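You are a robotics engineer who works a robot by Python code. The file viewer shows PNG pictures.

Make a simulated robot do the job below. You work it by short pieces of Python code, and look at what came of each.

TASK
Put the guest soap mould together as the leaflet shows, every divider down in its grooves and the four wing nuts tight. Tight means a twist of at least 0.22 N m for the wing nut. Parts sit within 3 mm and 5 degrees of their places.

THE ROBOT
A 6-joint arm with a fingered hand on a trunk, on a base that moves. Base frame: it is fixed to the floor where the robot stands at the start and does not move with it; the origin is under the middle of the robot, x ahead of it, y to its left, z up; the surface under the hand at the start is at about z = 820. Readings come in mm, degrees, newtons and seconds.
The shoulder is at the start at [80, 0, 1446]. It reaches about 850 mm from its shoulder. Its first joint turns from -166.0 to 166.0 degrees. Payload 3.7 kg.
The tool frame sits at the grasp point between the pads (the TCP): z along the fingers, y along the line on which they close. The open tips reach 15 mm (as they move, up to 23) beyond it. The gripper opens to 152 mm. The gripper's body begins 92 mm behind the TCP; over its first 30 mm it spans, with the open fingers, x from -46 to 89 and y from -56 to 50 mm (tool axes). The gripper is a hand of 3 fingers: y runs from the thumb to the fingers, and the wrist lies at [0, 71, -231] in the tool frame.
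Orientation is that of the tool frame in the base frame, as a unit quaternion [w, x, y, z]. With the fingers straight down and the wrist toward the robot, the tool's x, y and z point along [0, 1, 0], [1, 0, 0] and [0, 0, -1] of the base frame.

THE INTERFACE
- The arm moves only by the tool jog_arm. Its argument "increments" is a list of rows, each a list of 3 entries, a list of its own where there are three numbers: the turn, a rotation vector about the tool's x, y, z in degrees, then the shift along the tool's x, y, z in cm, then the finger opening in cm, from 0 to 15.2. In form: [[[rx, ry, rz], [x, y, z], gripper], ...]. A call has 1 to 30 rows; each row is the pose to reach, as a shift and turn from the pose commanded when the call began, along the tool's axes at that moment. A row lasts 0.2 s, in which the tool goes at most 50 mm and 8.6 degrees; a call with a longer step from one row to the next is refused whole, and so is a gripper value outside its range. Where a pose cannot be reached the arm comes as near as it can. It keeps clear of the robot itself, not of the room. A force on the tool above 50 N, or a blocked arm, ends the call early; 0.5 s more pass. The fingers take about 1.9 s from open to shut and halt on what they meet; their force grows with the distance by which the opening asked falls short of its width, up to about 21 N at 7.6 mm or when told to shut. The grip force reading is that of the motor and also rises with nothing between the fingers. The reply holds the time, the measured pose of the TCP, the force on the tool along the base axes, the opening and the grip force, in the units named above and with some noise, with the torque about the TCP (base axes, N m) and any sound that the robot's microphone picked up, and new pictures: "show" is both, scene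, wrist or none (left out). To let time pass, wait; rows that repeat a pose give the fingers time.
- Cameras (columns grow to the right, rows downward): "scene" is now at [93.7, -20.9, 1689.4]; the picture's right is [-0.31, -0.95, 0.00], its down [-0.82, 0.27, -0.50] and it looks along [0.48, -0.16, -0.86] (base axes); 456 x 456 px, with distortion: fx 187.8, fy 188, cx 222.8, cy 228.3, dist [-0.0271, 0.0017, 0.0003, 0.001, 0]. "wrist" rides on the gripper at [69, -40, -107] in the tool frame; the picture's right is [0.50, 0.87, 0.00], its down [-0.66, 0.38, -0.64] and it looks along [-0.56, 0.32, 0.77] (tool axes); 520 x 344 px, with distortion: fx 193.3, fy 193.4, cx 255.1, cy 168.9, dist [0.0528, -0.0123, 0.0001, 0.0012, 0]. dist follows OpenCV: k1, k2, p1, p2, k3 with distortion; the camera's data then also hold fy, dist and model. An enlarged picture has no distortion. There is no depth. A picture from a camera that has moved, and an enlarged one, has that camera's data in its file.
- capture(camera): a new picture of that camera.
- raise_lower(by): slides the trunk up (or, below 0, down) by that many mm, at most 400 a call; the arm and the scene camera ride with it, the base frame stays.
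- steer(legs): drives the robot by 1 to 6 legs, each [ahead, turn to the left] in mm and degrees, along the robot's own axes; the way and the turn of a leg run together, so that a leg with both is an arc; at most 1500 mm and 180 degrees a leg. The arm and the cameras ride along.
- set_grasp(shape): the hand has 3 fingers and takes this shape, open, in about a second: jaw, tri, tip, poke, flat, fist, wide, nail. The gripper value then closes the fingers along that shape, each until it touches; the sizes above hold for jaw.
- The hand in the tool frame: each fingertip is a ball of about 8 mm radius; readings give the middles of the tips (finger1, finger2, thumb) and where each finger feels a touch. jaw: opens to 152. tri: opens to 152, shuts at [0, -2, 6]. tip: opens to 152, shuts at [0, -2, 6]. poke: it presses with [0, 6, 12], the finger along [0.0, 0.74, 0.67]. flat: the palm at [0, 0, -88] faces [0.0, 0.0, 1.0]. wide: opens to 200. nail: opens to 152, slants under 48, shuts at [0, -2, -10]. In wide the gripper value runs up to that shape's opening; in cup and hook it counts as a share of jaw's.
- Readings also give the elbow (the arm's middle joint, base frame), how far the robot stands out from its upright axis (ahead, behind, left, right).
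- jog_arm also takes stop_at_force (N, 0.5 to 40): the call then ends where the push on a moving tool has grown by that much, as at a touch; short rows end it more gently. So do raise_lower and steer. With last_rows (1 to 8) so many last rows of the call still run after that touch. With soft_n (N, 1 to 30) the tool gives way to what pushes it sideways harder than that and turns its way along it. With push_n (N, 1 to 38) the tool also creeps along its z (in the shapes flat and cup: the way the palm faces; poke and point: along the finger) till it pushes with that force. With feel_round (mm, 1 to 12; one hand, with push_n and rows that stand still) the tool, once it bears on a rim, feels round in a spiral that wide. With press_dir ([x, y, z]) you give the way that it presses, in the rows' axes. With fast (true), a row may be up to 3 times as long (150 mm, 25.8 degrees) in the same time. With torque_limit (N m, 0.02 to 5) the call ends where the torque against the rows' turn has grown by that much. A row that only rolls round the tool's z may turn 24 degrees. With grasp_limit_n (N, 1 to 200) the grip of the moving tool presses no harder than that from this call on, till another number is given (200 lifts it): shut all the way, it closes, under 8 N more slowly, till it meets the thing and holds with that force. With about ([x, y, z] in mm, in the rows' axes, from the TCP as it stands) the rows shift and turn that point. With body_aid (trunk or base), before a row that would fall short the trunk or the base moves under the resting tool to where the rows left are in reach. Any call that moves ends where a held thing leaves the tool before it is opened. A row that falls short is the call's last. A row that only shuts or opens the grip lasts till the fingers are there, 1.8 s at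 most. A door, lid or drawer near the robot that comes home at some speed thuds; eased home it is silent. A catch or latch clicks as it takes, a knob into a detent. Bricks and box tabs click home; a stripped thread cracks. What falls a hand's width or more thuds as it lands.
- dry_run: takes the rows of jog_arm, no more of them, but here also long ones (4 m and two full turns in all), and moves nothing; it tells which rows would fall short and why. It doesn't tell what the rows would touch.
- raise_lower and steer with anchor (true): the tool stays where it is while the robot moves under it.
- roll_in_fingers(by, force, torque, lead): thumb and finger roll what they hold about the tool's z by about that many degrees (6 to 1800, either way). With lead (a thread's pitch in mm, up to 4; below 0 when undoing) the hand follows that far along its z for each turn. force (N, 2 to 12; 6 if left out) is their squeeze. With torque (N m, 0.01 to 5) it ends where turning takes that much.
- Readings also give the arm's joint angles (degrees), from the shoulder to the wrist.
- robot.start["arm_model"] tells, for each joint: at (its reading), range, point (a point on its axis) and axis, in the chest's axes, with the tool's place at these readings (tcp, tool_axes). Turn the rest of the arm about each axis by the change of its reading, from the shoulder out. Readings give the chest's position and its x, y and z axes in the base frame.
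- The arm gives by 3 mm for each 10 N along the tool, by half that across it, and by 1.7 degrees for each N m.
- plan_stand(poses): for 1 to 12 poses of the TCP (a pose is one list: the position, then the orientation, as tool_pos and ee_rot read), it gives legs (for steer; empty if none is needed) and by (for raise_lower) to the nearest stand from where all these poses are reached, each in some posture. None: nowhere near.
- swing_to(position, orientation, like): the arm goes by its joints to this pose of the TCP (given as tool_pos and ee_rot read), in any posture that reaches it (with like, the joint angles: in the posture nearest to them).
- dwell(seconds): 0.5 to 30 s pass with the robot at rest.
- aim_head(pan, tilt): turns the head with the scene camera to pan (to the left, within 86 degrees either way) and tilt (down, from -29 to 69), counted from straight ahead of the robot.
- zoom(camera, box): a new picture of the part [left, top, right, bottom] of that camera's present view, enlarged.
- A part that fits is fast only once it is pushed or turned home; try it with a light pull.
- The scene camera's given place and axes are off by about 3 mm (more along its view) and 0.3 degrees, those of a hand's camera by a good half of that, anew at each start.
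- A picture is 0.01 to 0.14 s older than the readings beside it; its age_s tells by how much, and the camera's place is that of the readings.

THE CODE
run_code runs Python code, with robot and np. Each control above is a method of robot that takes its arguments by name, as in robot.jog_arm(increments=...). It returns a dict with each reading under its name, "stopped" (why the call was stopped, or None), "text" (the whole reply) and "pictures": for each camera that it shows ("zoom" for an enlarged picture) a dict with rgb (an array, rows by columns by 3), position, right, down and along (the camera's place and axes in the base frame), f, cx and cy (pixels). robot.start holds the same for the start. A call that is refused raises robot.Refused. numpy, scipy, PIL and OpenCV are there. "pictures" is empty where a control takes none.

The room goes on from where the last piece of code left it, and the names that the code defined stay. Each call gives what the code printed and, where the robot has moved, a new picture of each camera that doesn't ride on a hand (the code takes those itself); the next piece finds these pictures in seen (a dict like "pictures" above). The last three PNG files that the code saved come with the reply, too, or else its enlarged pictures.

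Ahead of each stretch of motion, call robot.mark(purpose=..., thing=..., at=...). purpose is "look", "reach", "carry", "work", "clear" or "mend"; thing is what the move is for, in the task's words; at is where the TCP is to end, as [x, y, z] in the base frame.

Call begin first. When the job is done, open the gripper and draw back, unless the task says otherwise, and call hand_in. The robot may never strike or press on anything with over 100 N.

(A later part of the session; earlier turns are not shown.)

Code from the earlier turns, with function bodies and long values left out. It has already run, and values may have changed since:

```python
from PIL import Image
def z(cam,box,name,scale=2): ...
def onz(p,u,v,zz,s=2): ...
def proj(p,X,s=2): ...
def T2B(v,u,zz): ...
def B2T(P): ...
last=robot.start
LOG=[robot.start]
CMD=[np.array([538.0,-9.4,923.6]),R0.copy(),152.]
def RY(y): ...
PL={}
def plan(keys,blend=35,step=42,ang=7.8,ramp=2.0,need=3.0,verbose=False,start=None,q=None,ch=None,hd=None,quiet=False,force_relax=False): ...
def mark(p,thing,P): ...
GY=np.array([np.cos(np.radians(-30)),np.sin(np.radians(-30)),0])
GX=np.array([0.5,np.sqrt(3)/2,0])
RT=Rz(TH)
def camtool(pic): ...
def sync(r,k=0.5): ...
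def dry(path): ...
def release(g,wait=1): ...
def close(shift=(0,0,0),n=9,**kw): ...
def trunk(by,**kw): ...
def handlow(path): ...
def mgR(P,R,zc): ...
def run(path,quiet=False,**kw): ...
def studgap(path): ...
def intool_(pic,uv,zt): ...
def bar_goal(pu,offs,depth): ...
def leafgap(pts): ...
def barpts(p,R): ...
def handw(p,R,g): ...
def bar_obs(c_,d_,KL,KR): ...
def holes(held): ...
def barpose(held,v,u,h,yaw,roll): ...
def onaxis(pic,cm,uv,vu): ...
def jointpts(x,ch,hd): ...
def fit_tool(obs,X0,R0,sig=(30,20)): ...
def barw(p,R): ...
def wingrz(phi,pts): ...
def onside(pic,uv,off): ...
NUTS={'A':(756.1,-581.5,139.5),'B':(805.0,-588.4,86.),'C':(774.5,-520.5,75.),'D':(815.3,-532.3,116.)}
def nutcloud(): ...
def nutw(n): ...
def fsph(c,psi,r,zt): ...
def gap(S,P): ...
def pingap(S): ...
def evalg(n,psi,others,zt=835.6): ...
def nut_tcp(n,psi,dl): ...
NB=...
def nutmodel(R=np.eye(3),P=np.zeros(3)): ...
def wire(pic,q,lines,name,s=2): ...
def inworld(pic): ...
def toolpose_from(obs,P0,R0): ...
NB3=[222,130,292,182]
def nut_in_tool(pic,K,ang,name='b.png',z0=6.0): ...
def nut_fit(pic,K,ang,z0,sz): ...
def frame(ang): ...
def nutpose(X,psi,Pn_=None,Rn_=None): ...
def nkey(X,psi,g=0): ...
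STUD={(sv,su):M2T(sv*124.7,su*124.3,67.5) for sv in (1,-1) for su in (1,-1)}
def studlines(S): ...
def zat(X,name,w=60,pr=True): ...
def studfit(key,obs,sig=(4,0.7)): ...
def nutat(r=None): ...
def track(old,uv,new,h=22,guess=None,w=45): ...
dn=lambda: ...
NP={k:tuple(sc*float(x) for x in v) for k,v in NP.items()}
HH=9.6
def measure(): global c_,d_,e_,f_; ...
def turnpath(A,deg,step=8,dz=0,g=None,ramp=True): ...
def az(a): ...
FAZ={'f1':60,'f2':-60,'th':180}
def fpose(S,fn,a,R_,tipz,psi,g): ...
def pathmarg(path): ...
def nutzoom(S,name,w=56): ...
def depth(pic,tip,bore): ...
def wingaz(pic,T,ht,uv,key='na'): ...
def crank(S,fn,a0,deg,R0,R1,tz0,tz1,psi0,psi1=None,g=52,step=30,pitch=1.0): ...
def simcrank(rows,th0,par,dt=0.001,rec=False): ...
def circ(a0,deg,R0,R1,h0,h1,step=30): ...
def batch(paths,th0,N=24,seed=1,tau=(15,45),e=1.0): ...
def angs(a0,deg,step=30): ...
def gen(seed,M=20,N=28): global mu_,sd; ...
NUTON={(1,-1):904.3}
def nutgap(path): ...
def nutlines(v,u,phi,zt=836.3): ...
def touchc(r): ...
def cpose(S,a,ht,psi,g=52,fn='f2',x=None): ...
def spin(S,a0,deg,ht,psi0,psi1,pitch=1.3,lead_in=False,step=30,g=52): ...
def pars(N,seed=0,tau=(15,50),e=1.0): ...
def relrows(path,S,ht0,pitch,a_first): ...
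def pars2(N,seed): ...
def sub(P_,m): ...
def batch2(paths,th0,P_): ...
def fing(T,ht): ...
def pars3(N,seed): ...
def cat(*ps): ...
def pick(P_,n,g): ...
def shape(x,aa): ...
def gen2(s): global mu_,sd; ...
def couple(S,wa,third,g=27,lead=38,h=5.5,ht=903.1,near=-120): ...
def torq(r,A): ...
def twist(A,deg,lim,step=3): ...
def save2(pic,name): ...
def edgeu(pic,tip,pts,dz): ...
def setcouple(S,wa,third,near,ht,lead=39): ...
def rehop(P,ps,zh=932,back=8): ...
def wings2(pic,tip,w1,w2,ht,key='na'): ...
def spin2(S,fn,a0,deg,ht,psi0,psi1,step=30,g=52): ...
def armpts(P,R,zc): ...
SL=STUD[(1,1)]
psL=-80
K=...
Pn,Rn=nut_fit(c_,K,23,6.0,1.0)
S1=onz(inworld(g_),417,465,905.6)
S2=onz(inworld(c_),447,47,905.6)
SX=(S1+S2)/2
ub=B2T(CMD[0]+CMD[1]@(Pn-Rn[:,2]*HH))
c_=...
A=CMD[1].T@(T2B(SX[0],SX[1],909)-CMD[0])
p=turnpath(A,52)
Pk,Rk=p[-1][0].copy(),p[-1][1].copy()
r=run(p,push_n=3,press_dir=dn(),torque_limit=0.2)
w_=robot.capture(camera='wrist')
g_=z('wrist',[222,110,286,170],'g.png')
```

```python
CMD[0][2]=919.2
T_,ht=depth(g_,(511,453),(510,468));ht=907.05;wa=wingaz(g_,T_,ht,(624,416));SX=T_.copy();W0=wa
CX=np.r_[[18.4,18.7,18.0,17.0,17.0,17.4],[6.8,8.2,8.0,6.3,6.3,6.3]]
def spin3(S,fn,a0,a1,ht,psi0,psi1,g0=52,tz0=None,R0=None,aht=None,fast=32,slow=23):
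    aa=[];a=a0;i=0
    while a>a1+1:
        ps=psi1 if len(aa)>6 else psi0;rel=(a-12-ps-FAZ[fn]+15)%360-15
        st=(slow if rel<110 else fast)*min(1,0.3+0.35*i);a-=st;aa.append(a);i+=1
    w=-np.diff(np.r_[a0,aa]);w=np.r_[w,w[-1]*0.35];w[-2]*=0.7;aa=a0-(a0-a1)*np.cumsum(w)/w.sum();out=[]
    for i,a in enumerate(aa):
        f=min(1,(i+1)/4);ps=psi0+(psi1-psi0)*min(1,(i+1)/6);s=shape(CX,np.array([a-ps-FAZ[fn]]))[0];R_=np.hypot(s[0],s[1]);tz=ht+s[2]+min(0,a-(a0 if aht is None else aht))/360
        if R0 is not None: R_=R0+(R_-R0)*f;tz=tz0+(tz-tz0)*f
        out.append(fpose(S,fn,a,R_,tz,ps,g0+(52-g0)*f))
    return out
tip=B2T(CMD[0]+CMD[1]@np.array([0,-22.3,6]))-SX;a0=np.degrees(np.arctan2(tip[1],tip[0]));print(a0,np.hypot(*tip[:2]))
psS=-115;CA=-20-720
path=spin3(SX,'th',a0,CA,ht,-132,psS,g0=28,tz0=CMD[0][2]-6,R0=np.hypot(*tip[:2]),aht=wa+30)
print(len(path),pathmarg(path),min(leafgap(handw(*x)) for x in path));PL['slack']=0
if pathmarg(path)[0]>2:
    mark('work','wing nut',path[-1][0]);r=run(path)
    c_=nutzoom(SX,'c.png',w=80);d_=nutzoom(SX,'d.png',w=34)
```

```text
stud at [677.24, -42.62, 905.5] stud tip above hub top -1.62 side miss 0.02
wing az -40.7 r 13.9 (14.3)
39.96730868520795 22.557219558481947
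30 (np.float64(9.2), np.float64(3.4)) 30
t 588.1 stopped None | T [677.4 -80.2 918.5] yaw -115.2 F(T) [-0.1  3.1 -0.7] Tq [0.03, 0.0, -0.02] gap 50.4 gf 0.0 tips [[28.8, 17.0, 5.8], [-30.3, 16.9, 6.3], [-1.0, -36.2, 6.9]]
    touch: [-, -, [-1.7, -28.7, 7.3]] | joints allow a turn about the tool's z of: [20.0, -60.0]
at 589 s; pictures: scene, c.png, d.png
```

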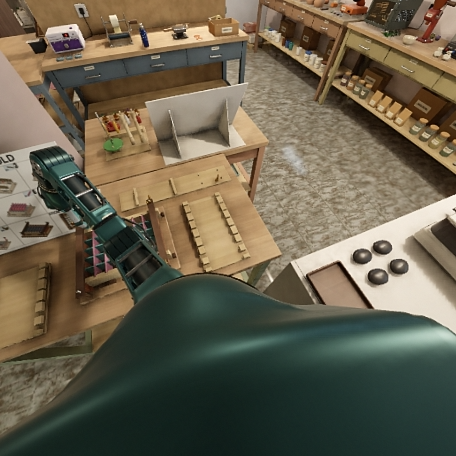

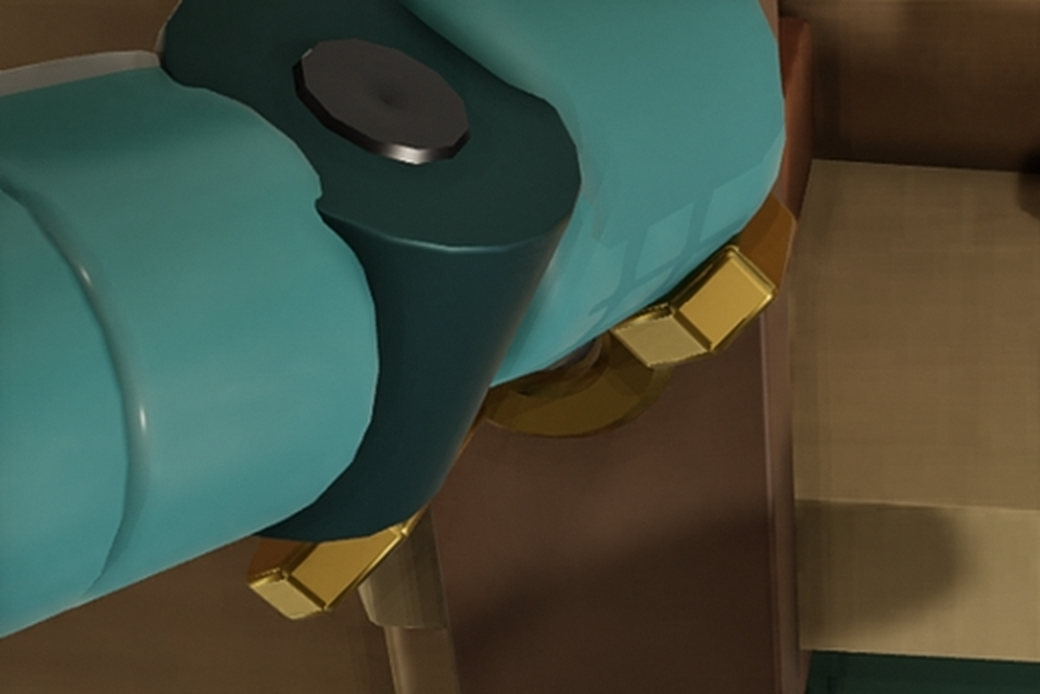

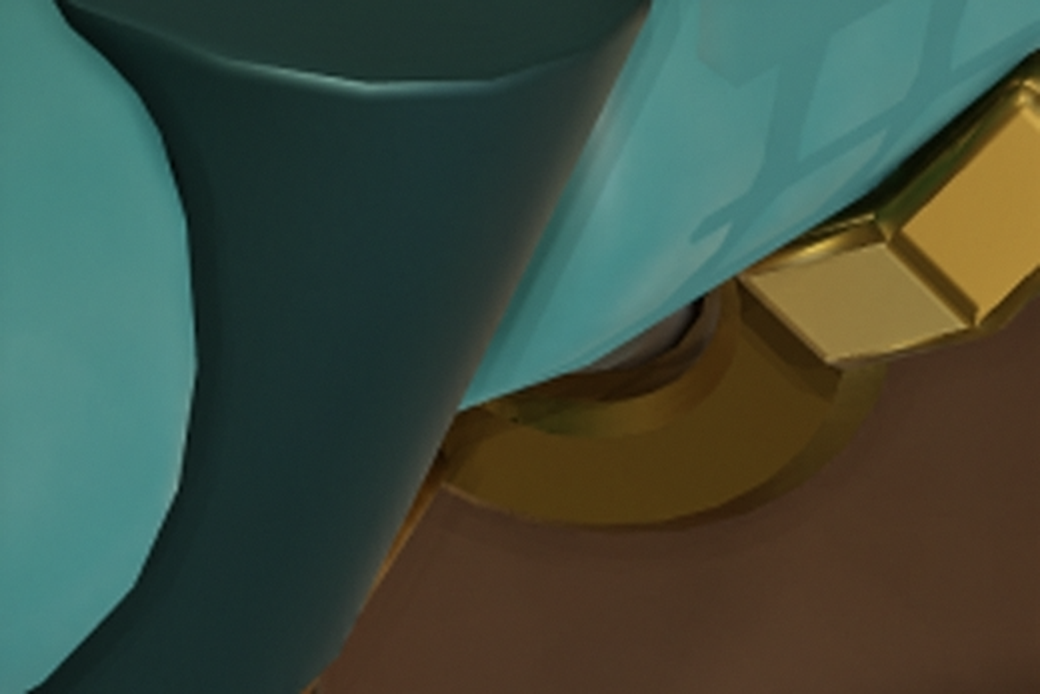

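```python
ht=905.05;CA2=CA-625
path=spin3(SX,'th',CA,CA2,ht,psS,psS);print(len(path),pathmarg(path))
mark('work','wing nut',path[-1][0]);r=run(path);CA=CA2
c_=nutzoom(SX,'c.png',w=80);d_=nutzoom(SX,'d.png',w=34)
```

```text
25 (np.float64(17.4), np.float64(3.4))
t 594.0 stopped None | T [666.2 -54.5 917.1] yaw -115.1 F(T) [-0.7  1.5  0.4] Tq [0.01, -0.02, 0.07] gap 52.4 gf 0.1 tips [[28.8, 17.0, 5.8], [-30.3, 16.9, 6.3], [0.5, -38.7, 6.7]]
    touch: [-, -, [4.8, -33.3, 8.3]] | joints allow a turn about the tool's z of: [20.0, -60.0]
at 594 s; pictures: scene, c.png, d.png
```

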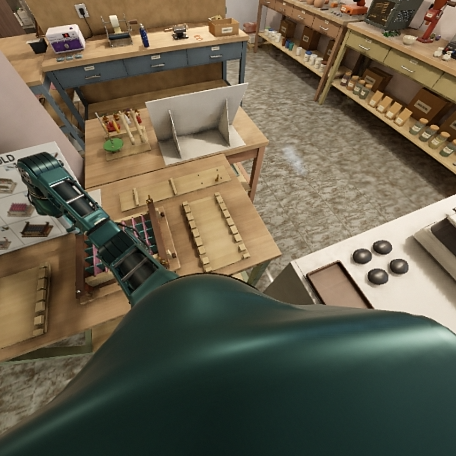

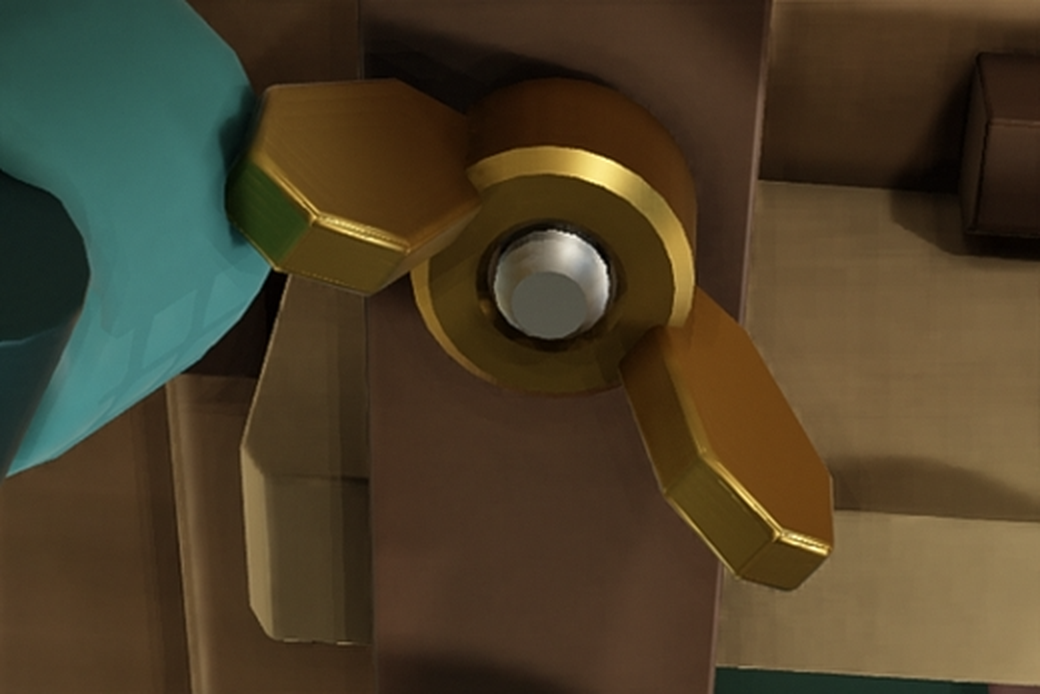

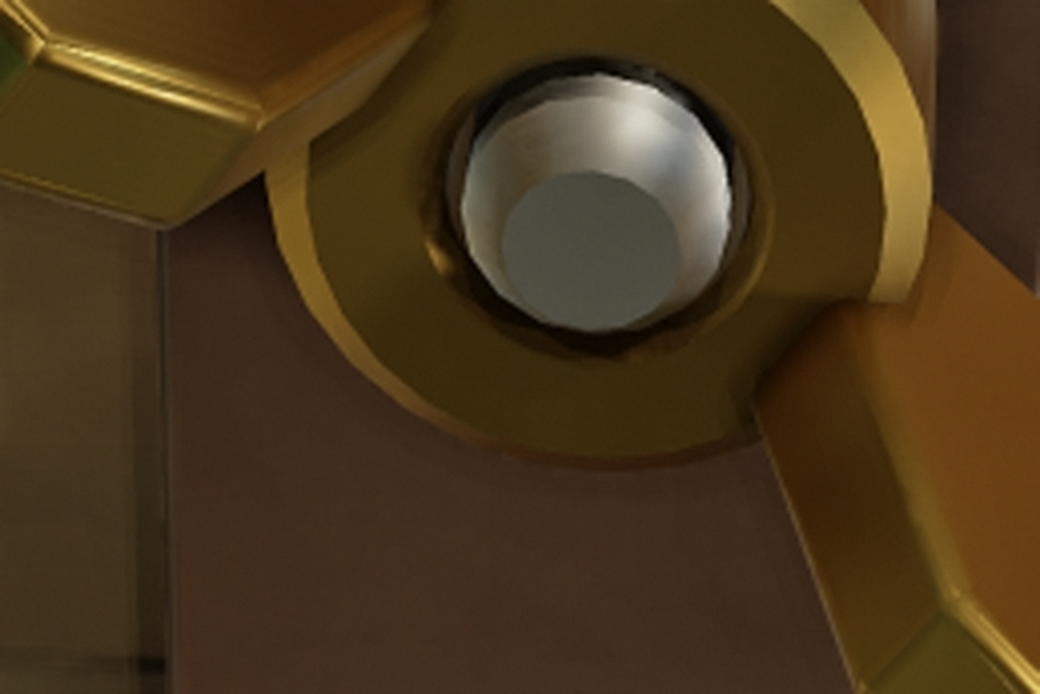

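```python
T_,ht=depth(d_,(591,250),(599.5,204.5));ht=903.4;T_,wa=wings2(c_,(549,305),(296,244),(758,557),ht)
print('total',52+(W0-(wa-1440)));SX=T_.copy()
CX=np.r_[[16.8,17.5,17.8,17.0,17.0,16.6],[6.8,8.2,8.0,6.3,6.3,6.3]]
tz=CMD[0][2]-6
p=[fpose(SX,'th',wa+a,R_,tz,psS,52) for a,R_ in ((30,18),(38,16.8))]
path,CA2=spin2(SX,'th',wa+38,175,ht,psS,psS,step=13);print(pathmarg(p+path))
mark('work','wing nut',path[-1][0]);r=run(p+path,stop_at_force=9)
c_=nutzoom(SX,'c.png',w=80)
```

```text
stud at [678.74, -43.79, 905.5] stud tip above hub top 2.04 side miss 0.06
stud [678.7 -43.8 905.5] wing az 55.4 span 28.2
total 1395.8640068283646
(np.float64(19.8), np.float64(1.4))
t 598.0 stopped None | T [668.1 -90.7 914.4] yaw -115.4 F(T) [ 2.9  1.5 -0.3] Tq [-0.01, -0.06, -0.06] gap 51.2 gf 0.0 tips [[28.8, 17.0, 5.8], [-30.3, 16.9, 6.3], [0.2, -32.6, 5.4]]
    touch: [-, -, [-6.5, -31.8, 5.6]] | joints allow a turn about the tool's z of: [20.0, -60.0]
at 598 s; pictures: scene, c.png
```

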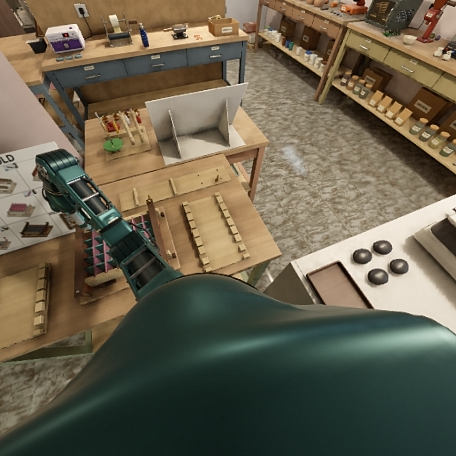

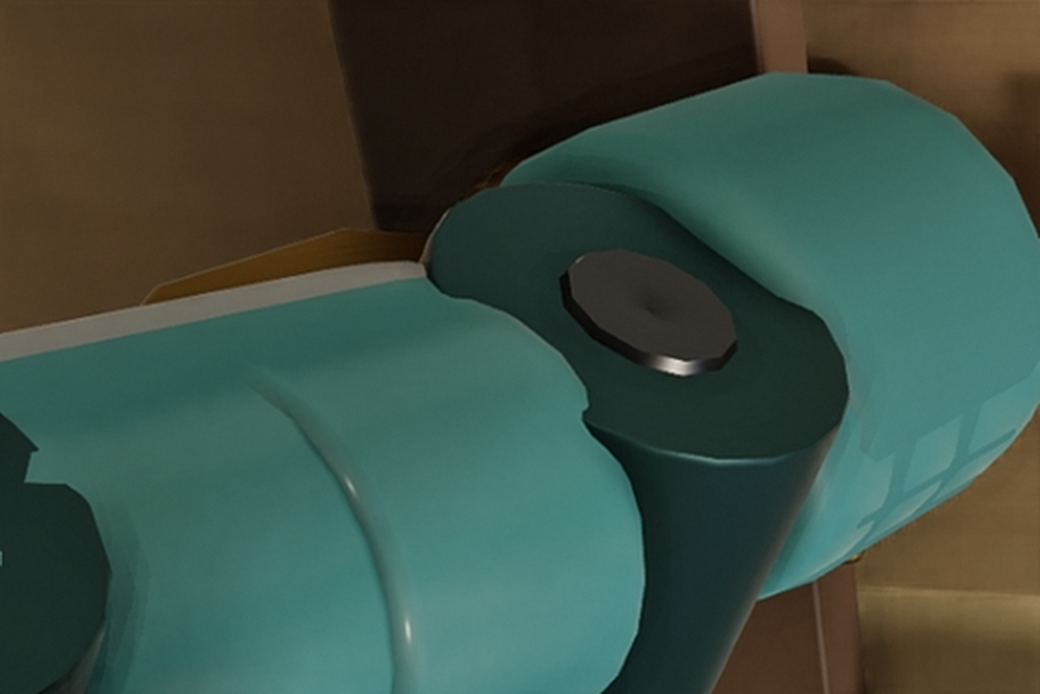

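```python
SNL=STUD[(-1,1)]
e_=zat(SNL-[0,0,8],'e.png',w=60)
r=robot.capture(camera='scene');sp=r['pictures']['scene']
u,v=proj(sp,T2B(*(SNL+[20,0,-10])),1)[0];s_=z('scene',[int(u-20),int(v-20),int(u+20),int(v+20)],'s.png')
r=robot.capture(camera='wrist');Image.fromarray(np.asarray(r['pictures']['wrist']['rgb']).astype('uint8')).resize((1040,688),Image.LANCZOS).save('w.png')
```

```text
e.png expected [[536.0, 359.0]]
at 598 s; pictures: e.png, s.png, w.png
```

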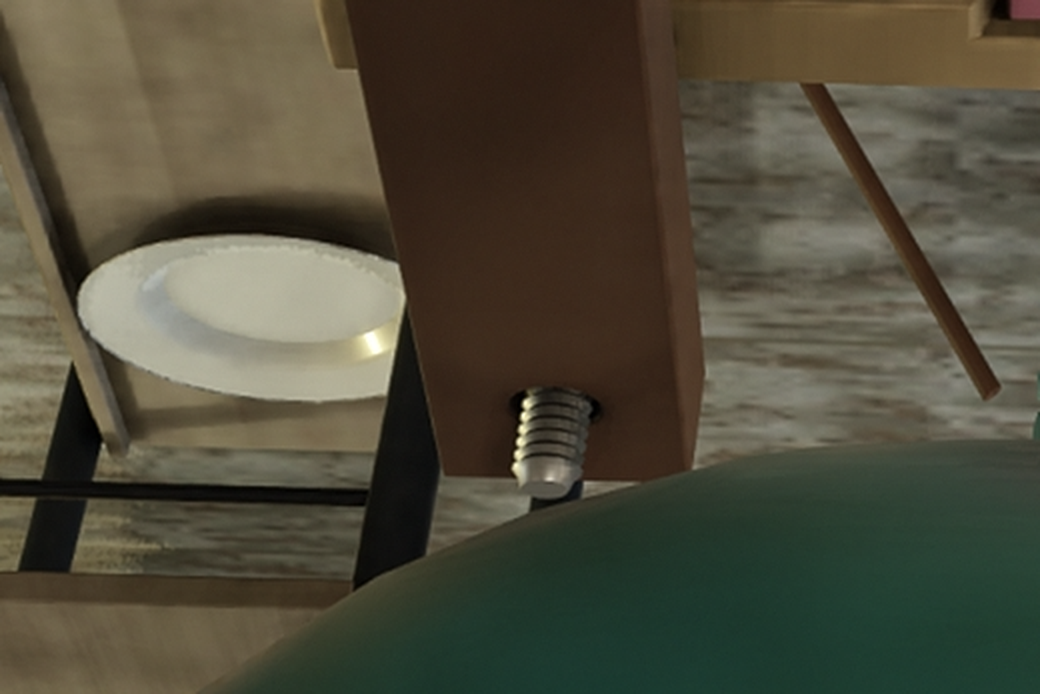

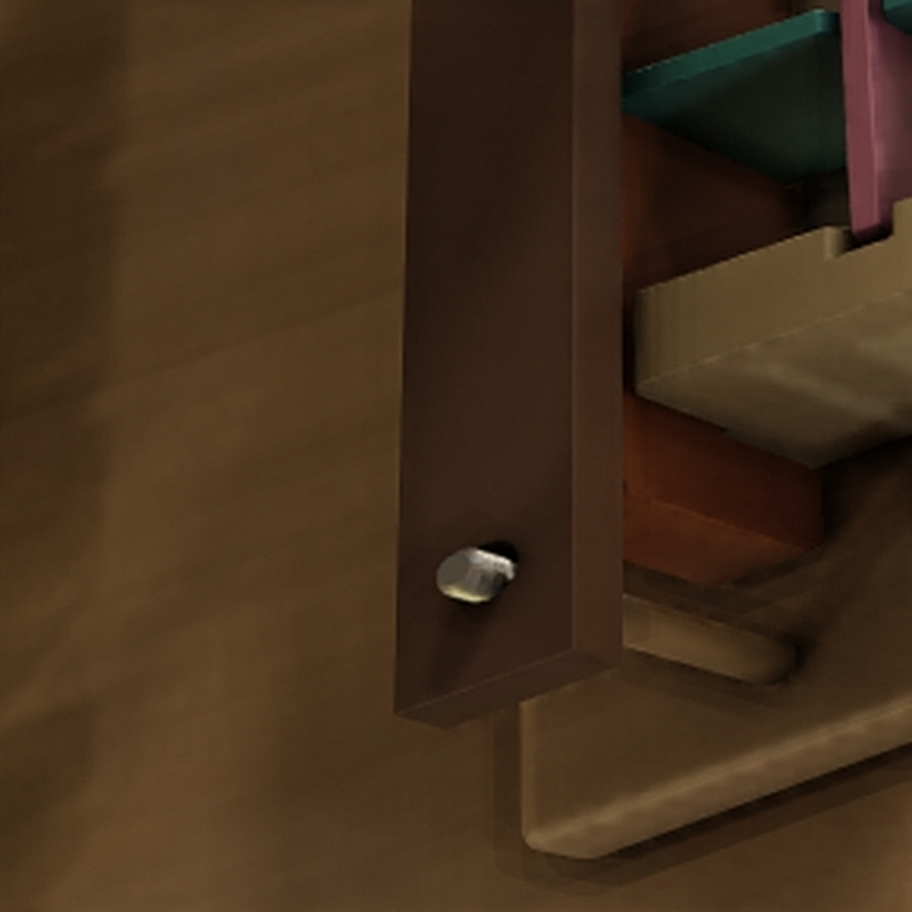

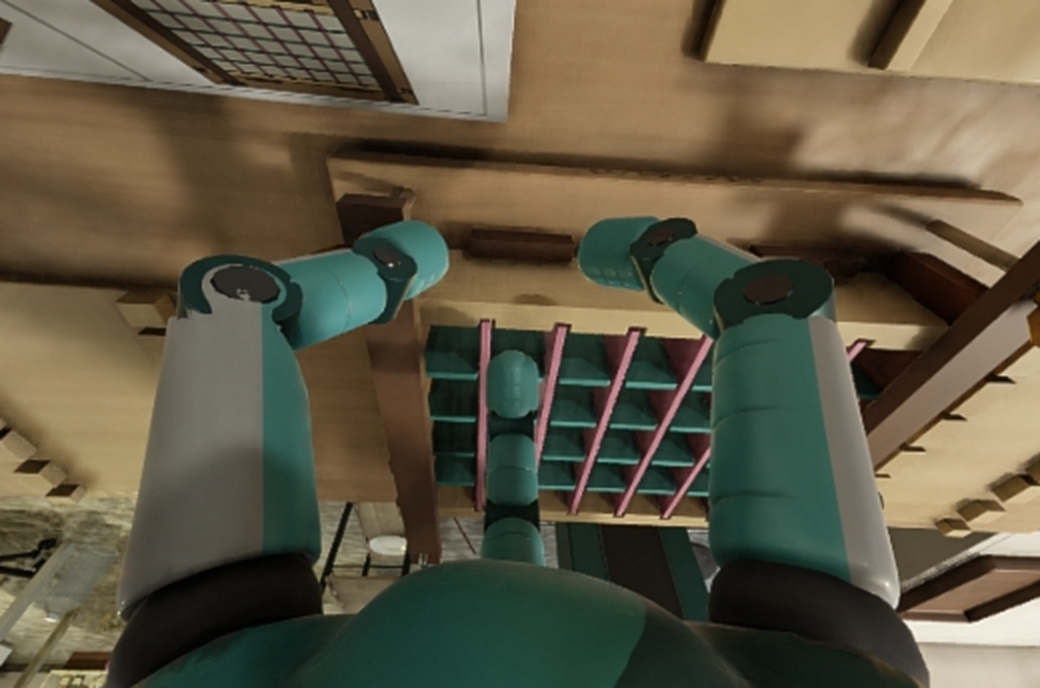

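```python
aa=-82+264*np.cumsum(np.r_[0.4,0.8,np.ones(9),0.7,0.3])/11.2
path=[fpose(SX,'th',a,16.8,909.8,psS,52) for a in aa];print(pathmarg(path),min(leafgap(handw(*x)) for x in path))
mark('mend','wing nut',path[-1][0]);r=run(path);CA=aa[-1]
e_=zat(SNL-[0,0,8],'e.png',w=60);c_=nutzoom(SX,'c.png',w=80);d_=nutzoom(SX,'d.png',w=34)
```

```text
(np.float64(18.4), np.float64(2.5)) 28
t 601.1 stopped None | T [646.1 -75.  916.4] yaw -115.0 F(T) [-0.8  2.6 -0.7] Tq [-0.0, 0.01, 0.05] gap 50.9 gf 0.0 tips [[28.8, 17.0, 5.8], [-30.3, 16.9, 6.3], [0.3, -34.3, 6.0]]
    touch: [-, -, [6.1, -29.5, 6.2]] | joints allow a turn about the tool's z of: [20.0, -60.0]
e.png expected [[532.0, 361.0]]
at 601 s; pictures: scene, e.png, c.png, d.png
```

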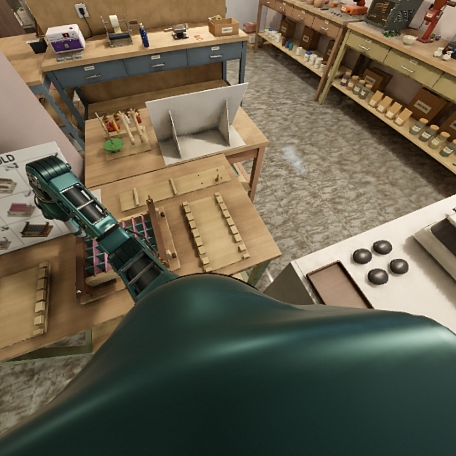

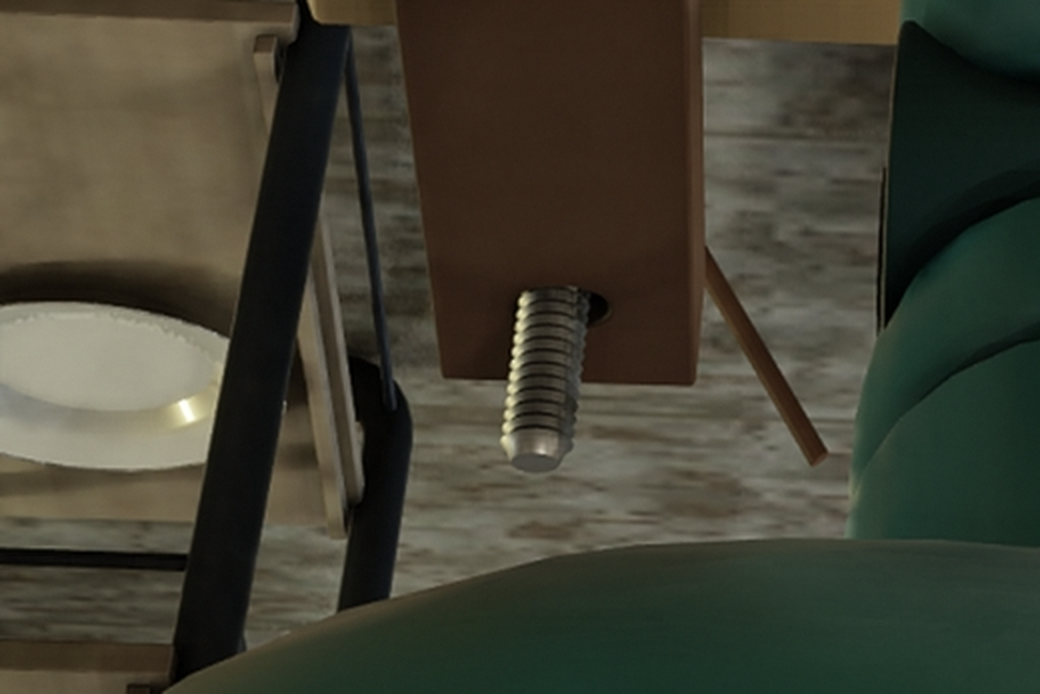

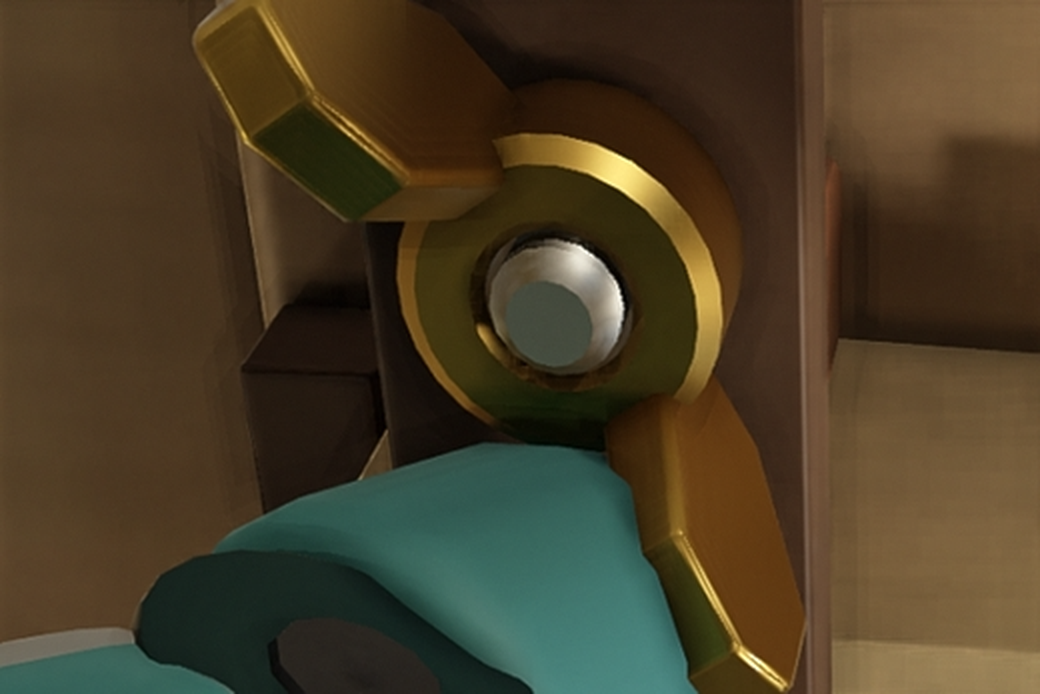

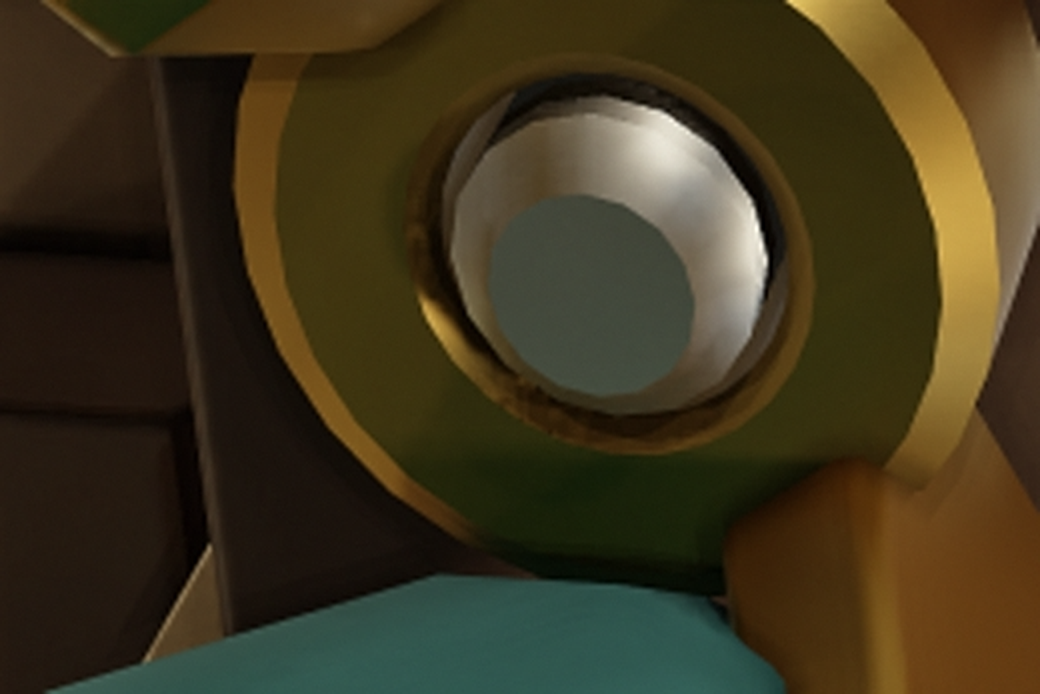

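```python
T_,ht=depth(d_,(591,295),(611,252));ht=903.4;T_,waFL=wings2(c_,(549,324),(281,119),(716,667),ht);SFL=T_.copy();NUTON[(1,1)]=903.4
psA=-186;NUTS['A']=(754.8,-581.3,139.5);cA=nut_tcp('A',psA,3.5);print(evalg('A',psA,[]),cA)
P0_=B2T(CMD[0]);b=P0_+2*az(CA-90)
keys=[(T2B(b[0],b[1],944),psS,52),(T2B(cA[0]-25,cA[1]+150,948),-165,36),(T2B(cA[0]-2,cA[1]+12,905),psA+3,31),(T2B(cA[0],cA[1],872),psA,31)]
p=plan(keys,step=28,need=2);print(nutgap(p),handlow(p),B2T(p[0][0]),B2T(p[1][0]))
if not PL['relaxed'] and min(nutgap(p)[3:])>10:
    mark('reach','wing nut',T2B(cA[0],cA[1],843));r=run(p)
    w_=robot.capture(camera='wrist');r2=dict(last);r2['pictures']=w_['pictures'];sync(r2,0.75)
    c_=z('wrist',NB,'c.png')
```

```text
stud at [679.21, -44.22, 905.5] stud tip above hub top 2.23 side miss 0.01
stud [679.2 -44.2 905.5] wing az 36.1 span 28.4
('f1', 4, (4.5, 24.5, np.float64(5.1), np.float64(1239.4), np.float64(7.0))) [ 756.9 -578.5]
rows 23 exact lean 0.0 dev 0 slack 4.3 max dq 4.9 qend [ 18.4  55.   58.9  10.  -75.1 165.7]
[-8, 8, 17, 37, 60, 52, 33, 18, 15, 15, 16, 20, 39, 59, 74, 86, 101, 118, 138, 159, 178, 185, 187] [907, 924, 929, 929, 929, 930, 930, 930, 931, 931, 931, 932, 932, 932, 931, 927, 919, 912, 904, 895, 881, 863, 857] [647.5 -74.7 922.5] [649.2 -80.5 939.8]
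t 606.4 stopped None | T [ 755.3 -579.5  872.4] yaw 173.7 F(T) [ 0.6  0.5 -0.1] Tq [-0.03, -0.0, -0.02] gap 31.4 gf 0.1 tips [[21.0, 11.7, 5.9], [-20.9, 12.3, 6.0], [0.0, -24.2, 5.6]]
    joints allow a turn about the tool's z of: [0.0, -50.0]
sync [array([ 755.3, -579.5,  872.4]), array([ 755.8, -579.1,  872.3])] err [-1.3 -0.8  0.4] [0.08, 0.1, -0.25]
at 606 s; pictures: scene, c.png
```

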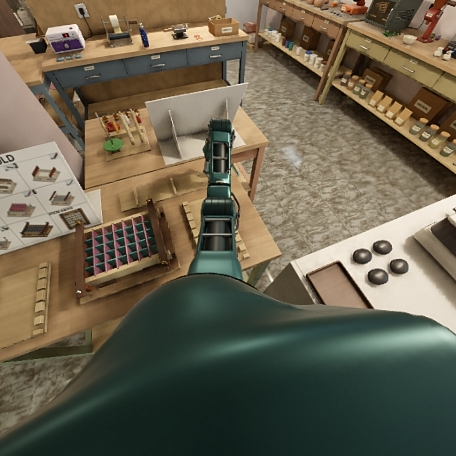

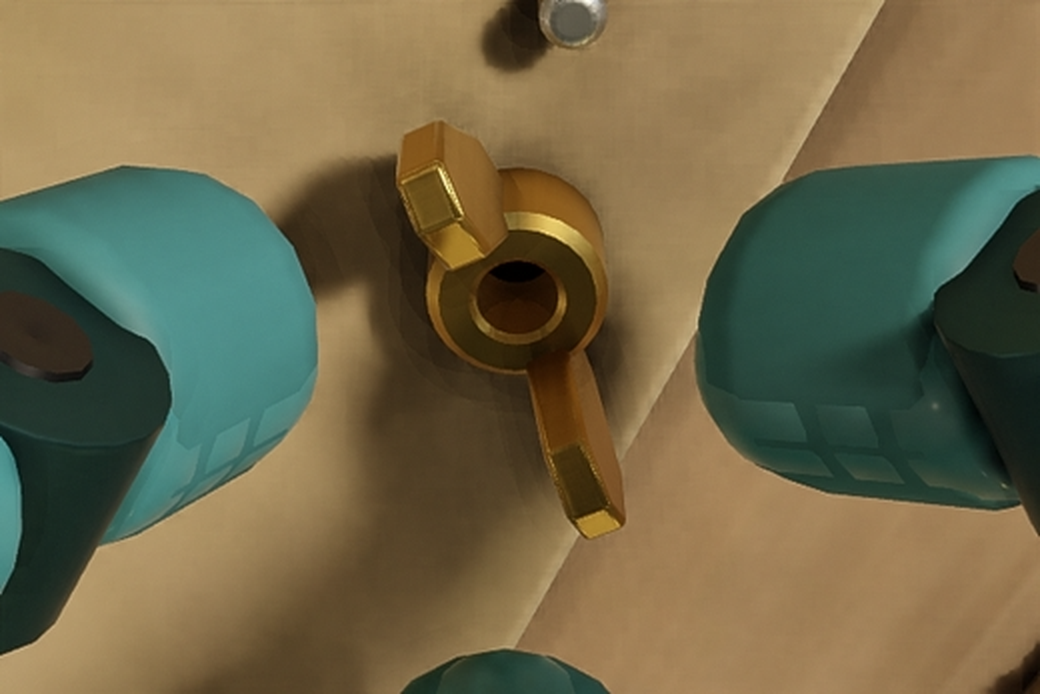

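```python
q=inworld(c_)
H=onz(q,518,300,837.3);Wn=onz(q,441,227,837.3+NP['na'][2]);Wf=onz(q,590,513,837.3+NP['fa'][2]);pin=onz(q,573,20,835.3)
wa=np.degrees(np.arctan2(*(Wf-Wn)[1::-1]));print('hub',H,'mid',(Wn+Wf)/2,'az',wa,'pin',pin,'edge',onz(q,700,325,828),onz(q,520,640,828))
NUTS['A']=(H[0],H[1],wa);ps=-186;G0=nut_tcp('A',ps,3.2)
p=plan([(T2B(G0[0],G0[1],863),ps,31),(T2B(G0[0],G0[1],843.0),ps,31)],step=5,ang=2,need=1,blend=4)
mark('reach','wing nut',p[-1][0]);r=run(p,stop_at_force=4.5)
d_=z('wrist',NB,'d.png')
```

```text
hub [ 754.8 -581.   837.3] mid [ 754.7 -580.8  849.1] az 138.50103334319613 pin [ 760.3 -603.   835.3] edge [ 737.  -580.5  828. ] [ 736.8 -541.8  828. ]
rows 8 exact lean 0.1 dev 0 slack 5.1 max dq 0.8 qend [ 18.2  53.2  56.3  10.2 -70.7 165. ]
t 608.4 stopped None | T [ 756.4 -578.7  844.1] yaw 173.9 F(T) [ 0.1  0.5 -0.2] Tq [0.01, 0.02, 0.03] gap 31.4 gf 0.1 tips [[21.0, 11.7, 5.9], [-20.9, 12.3, 6.0], [0.0, -24.2, 5.6]]
    joints allow a turn about the tool's z of: [0.0, -50.0]
at 608 s; pictures: scene, d.png
```

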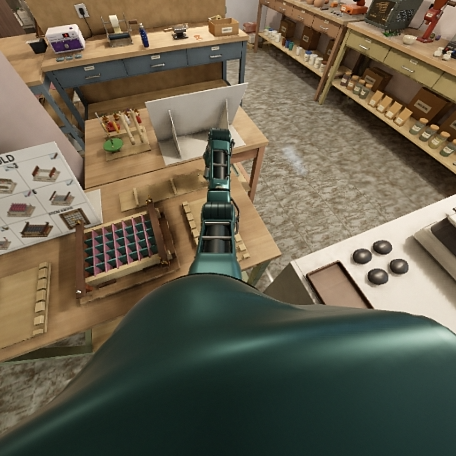

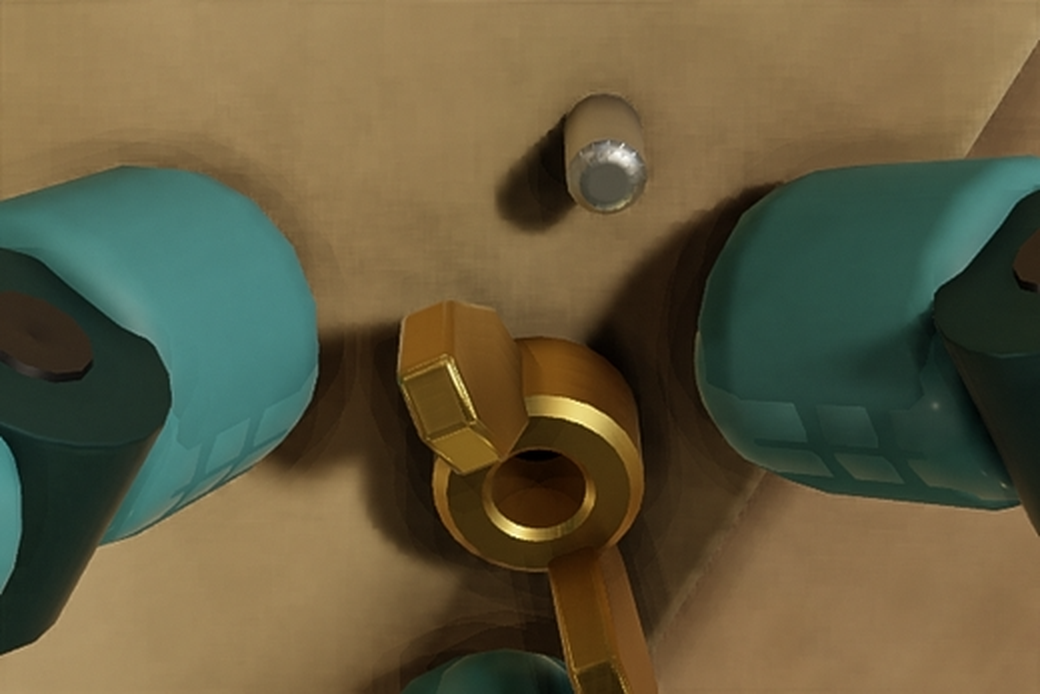

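```python
sd_=az(ps+60);r=close(shift=(0.5*sd_[0],0.5*sd_[1],-1.1),n=10);d_=z('wrist',NB3,'d.png')
SNL=STUD[(-1,1)]
if r['finger_gap']>8:
    p=[(CMD[0]+[0,0,dz],CMD[1].copy(),0.) for dz in (1.5,5,10,14,16)];PL['slack']=0
    mark('carry','wing nut',T2B(SNL[0],SNL[1],914));r=run(p)
    r=trunk(95)
    c_=z('wrist',NB3,'c.png');print(touchc(last),touchc(LOG[-2]))
```

```text
t 611.5 stopped None | T [ 755.3 -578.8  844.1] yaw 173.9 F(T) [ 0.8 -0.9  2.7] Tq [-0.03, 0.01, 0.01] gap 8.2 gf 20.6 tips [[13.8, 7.7, 6.8], [-7.8, 4.6, 4.6], [0.3, -8.7, 5.0]]
    mean force: [-0.08, 0.1, 2.4] | touch: [[9.3, 6.9, 6.7], [-2.8, 2.7, 5.5], [1.7, -3.7, 5.3]] | joints allow a turn about the tool's z of: [0.0, -50.0]
[[13.568395609140179, 8.101150572225254, 6.8], [0.0837168574084175, -9.054998149518621, 4.6], [-7.384421012924615, 4.609807621135331, 5.0]]
t 612.9 stopped None | T [ 756.4 -580.   859.3] yaw 173.9 F(T) [-0.   0.2 -0.1] Tq [0.0, -0.01, 0.0] gap 7.1 gf 14.4 tips [[13.8, 7.7, 6.8], [-7.8, 4.6, 4.6], [0.3, -2.6, 2.1]]
    touch: [[9.0, 7.0, 7.2], [-4.0, 5.1, 5.6], [1.4, -2.7, 9.4]] | joints allow a turn about the tool's z of: [0.0, -50.0]
t 614.6 stopped None | T [ 755.8 -579.6  953.3] yaw 173.9 F(T) [-0.3 -0.4 -0.2] Tq [-0.01, -0.02, 0.03] gap 7.1 gf 15.0 tips [[13.8, 7.7, 6.8], [-7.8, 4.6, 4.6], [0.3, -2.6, 2.1]]
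    touch: [[9.0, 7.9, 7.0], [-3.3, 4.7, 5.3], [0.8, -2.9, 10.6]]
chest 1195.8 -> 1290.5
[4.82, 1.35, 6.98] [4.89, 0.4, 6.88]
at 615 s; pictures: scene, d.png, c.png
```

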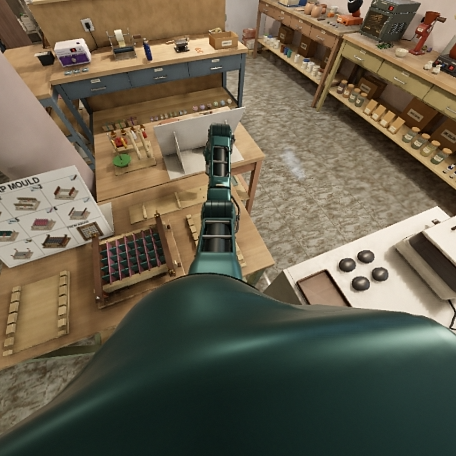

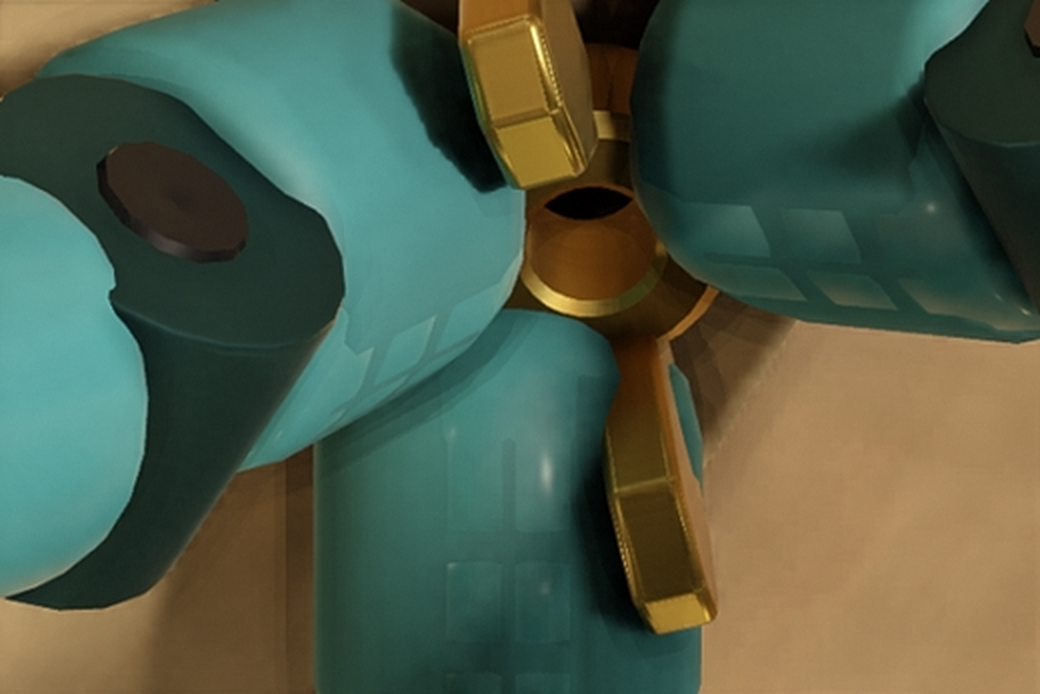

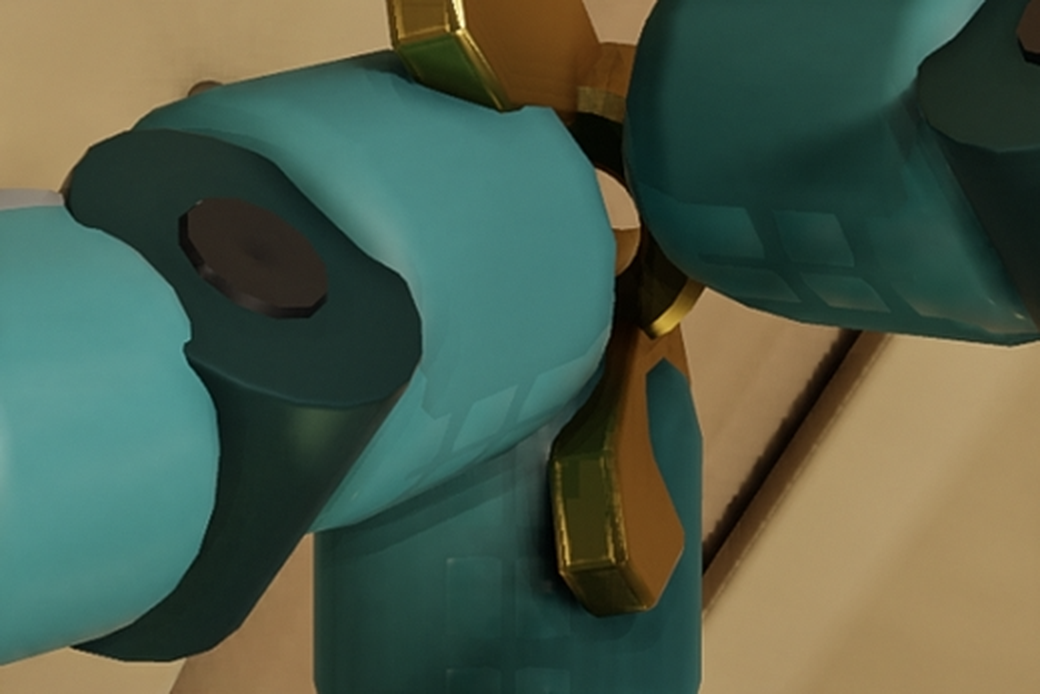

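```python
print([mgR(np.array([768,-556,843.]),RY(y_),1196) for y_ in (-186,-126,-116)])
mark('mend','wing nut',T2B(768,-556,846));r=trunk(-95)
c_=z('wrist',NB3,'c.png')
p=plan([(T2B(768,-556,858),-184,0),(T2B(768,-556,842.5),-184,0)],step=4.5,ang=2,need=1,blend=4)
if not PL['relaxed'] and r['finger_gap']>3:
    r=run(p,stop_at_force=2.5)
    if r['stopped']: CMD[0][:2]=p[-1][0][:2];CMD[1]=p[-1][1]
d_=z('wrist',NB,'d.png')
```

```text
[(4, 54), 'far', 'far']
t 616.4 stopped None | T [ 755.5 -579.7  859.9] yaw 173.9 F(T) [-0.2  0.3 -1.2] Tq [0.02, 0.02, -0.01] gap 7.1 gf 14.7 tips [[13.8, 7.7, 6.8], [-7.8, 4.6, 4.6], [0.3, -2.6, 2.1]]
    touch: [[8.7, 6.3, 6.8], [-4.3, 4.4, 5.7], [1.4, -3.3, 11.1]]
chest 1290.5 -> 1197.5
rows 11 exact lean 0.0 dev 0 slack 5.7 max dq 0.7 qend [ 16.   54.1  53.8  10.1 -69.2 164.9]
t 619.1 stopped stopped in row 11: the force on the tool changed by as much as was asked; the commanded pose now lies on the row's line, as far along as the tool got | T [ 768.  -556.8  848. ] yaw 176.0 F(T) [0.4 0.5 1. ] Tq [0.0, -0.02, 0.01] gap 7.1 gf 16.6 tips [[14.3, 7.9, 5.5], [-7.8, 4.6, 4.6], [0.3, -2.6, 2.1]]
    touch: [[8.7, 6.9, 6.5], [-4.2, 4.9, 6.3], [2.2, -2.4, 11.3]] | joints allow a turn about the tool's z of: [0.0, -50.0] | stopped in row 11: the force on the tool changed by as much as was asked; the commanded pose now lies on the row's line, as far along as the tool got
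at 619 s; pictures: scene, c.png, d.png
```

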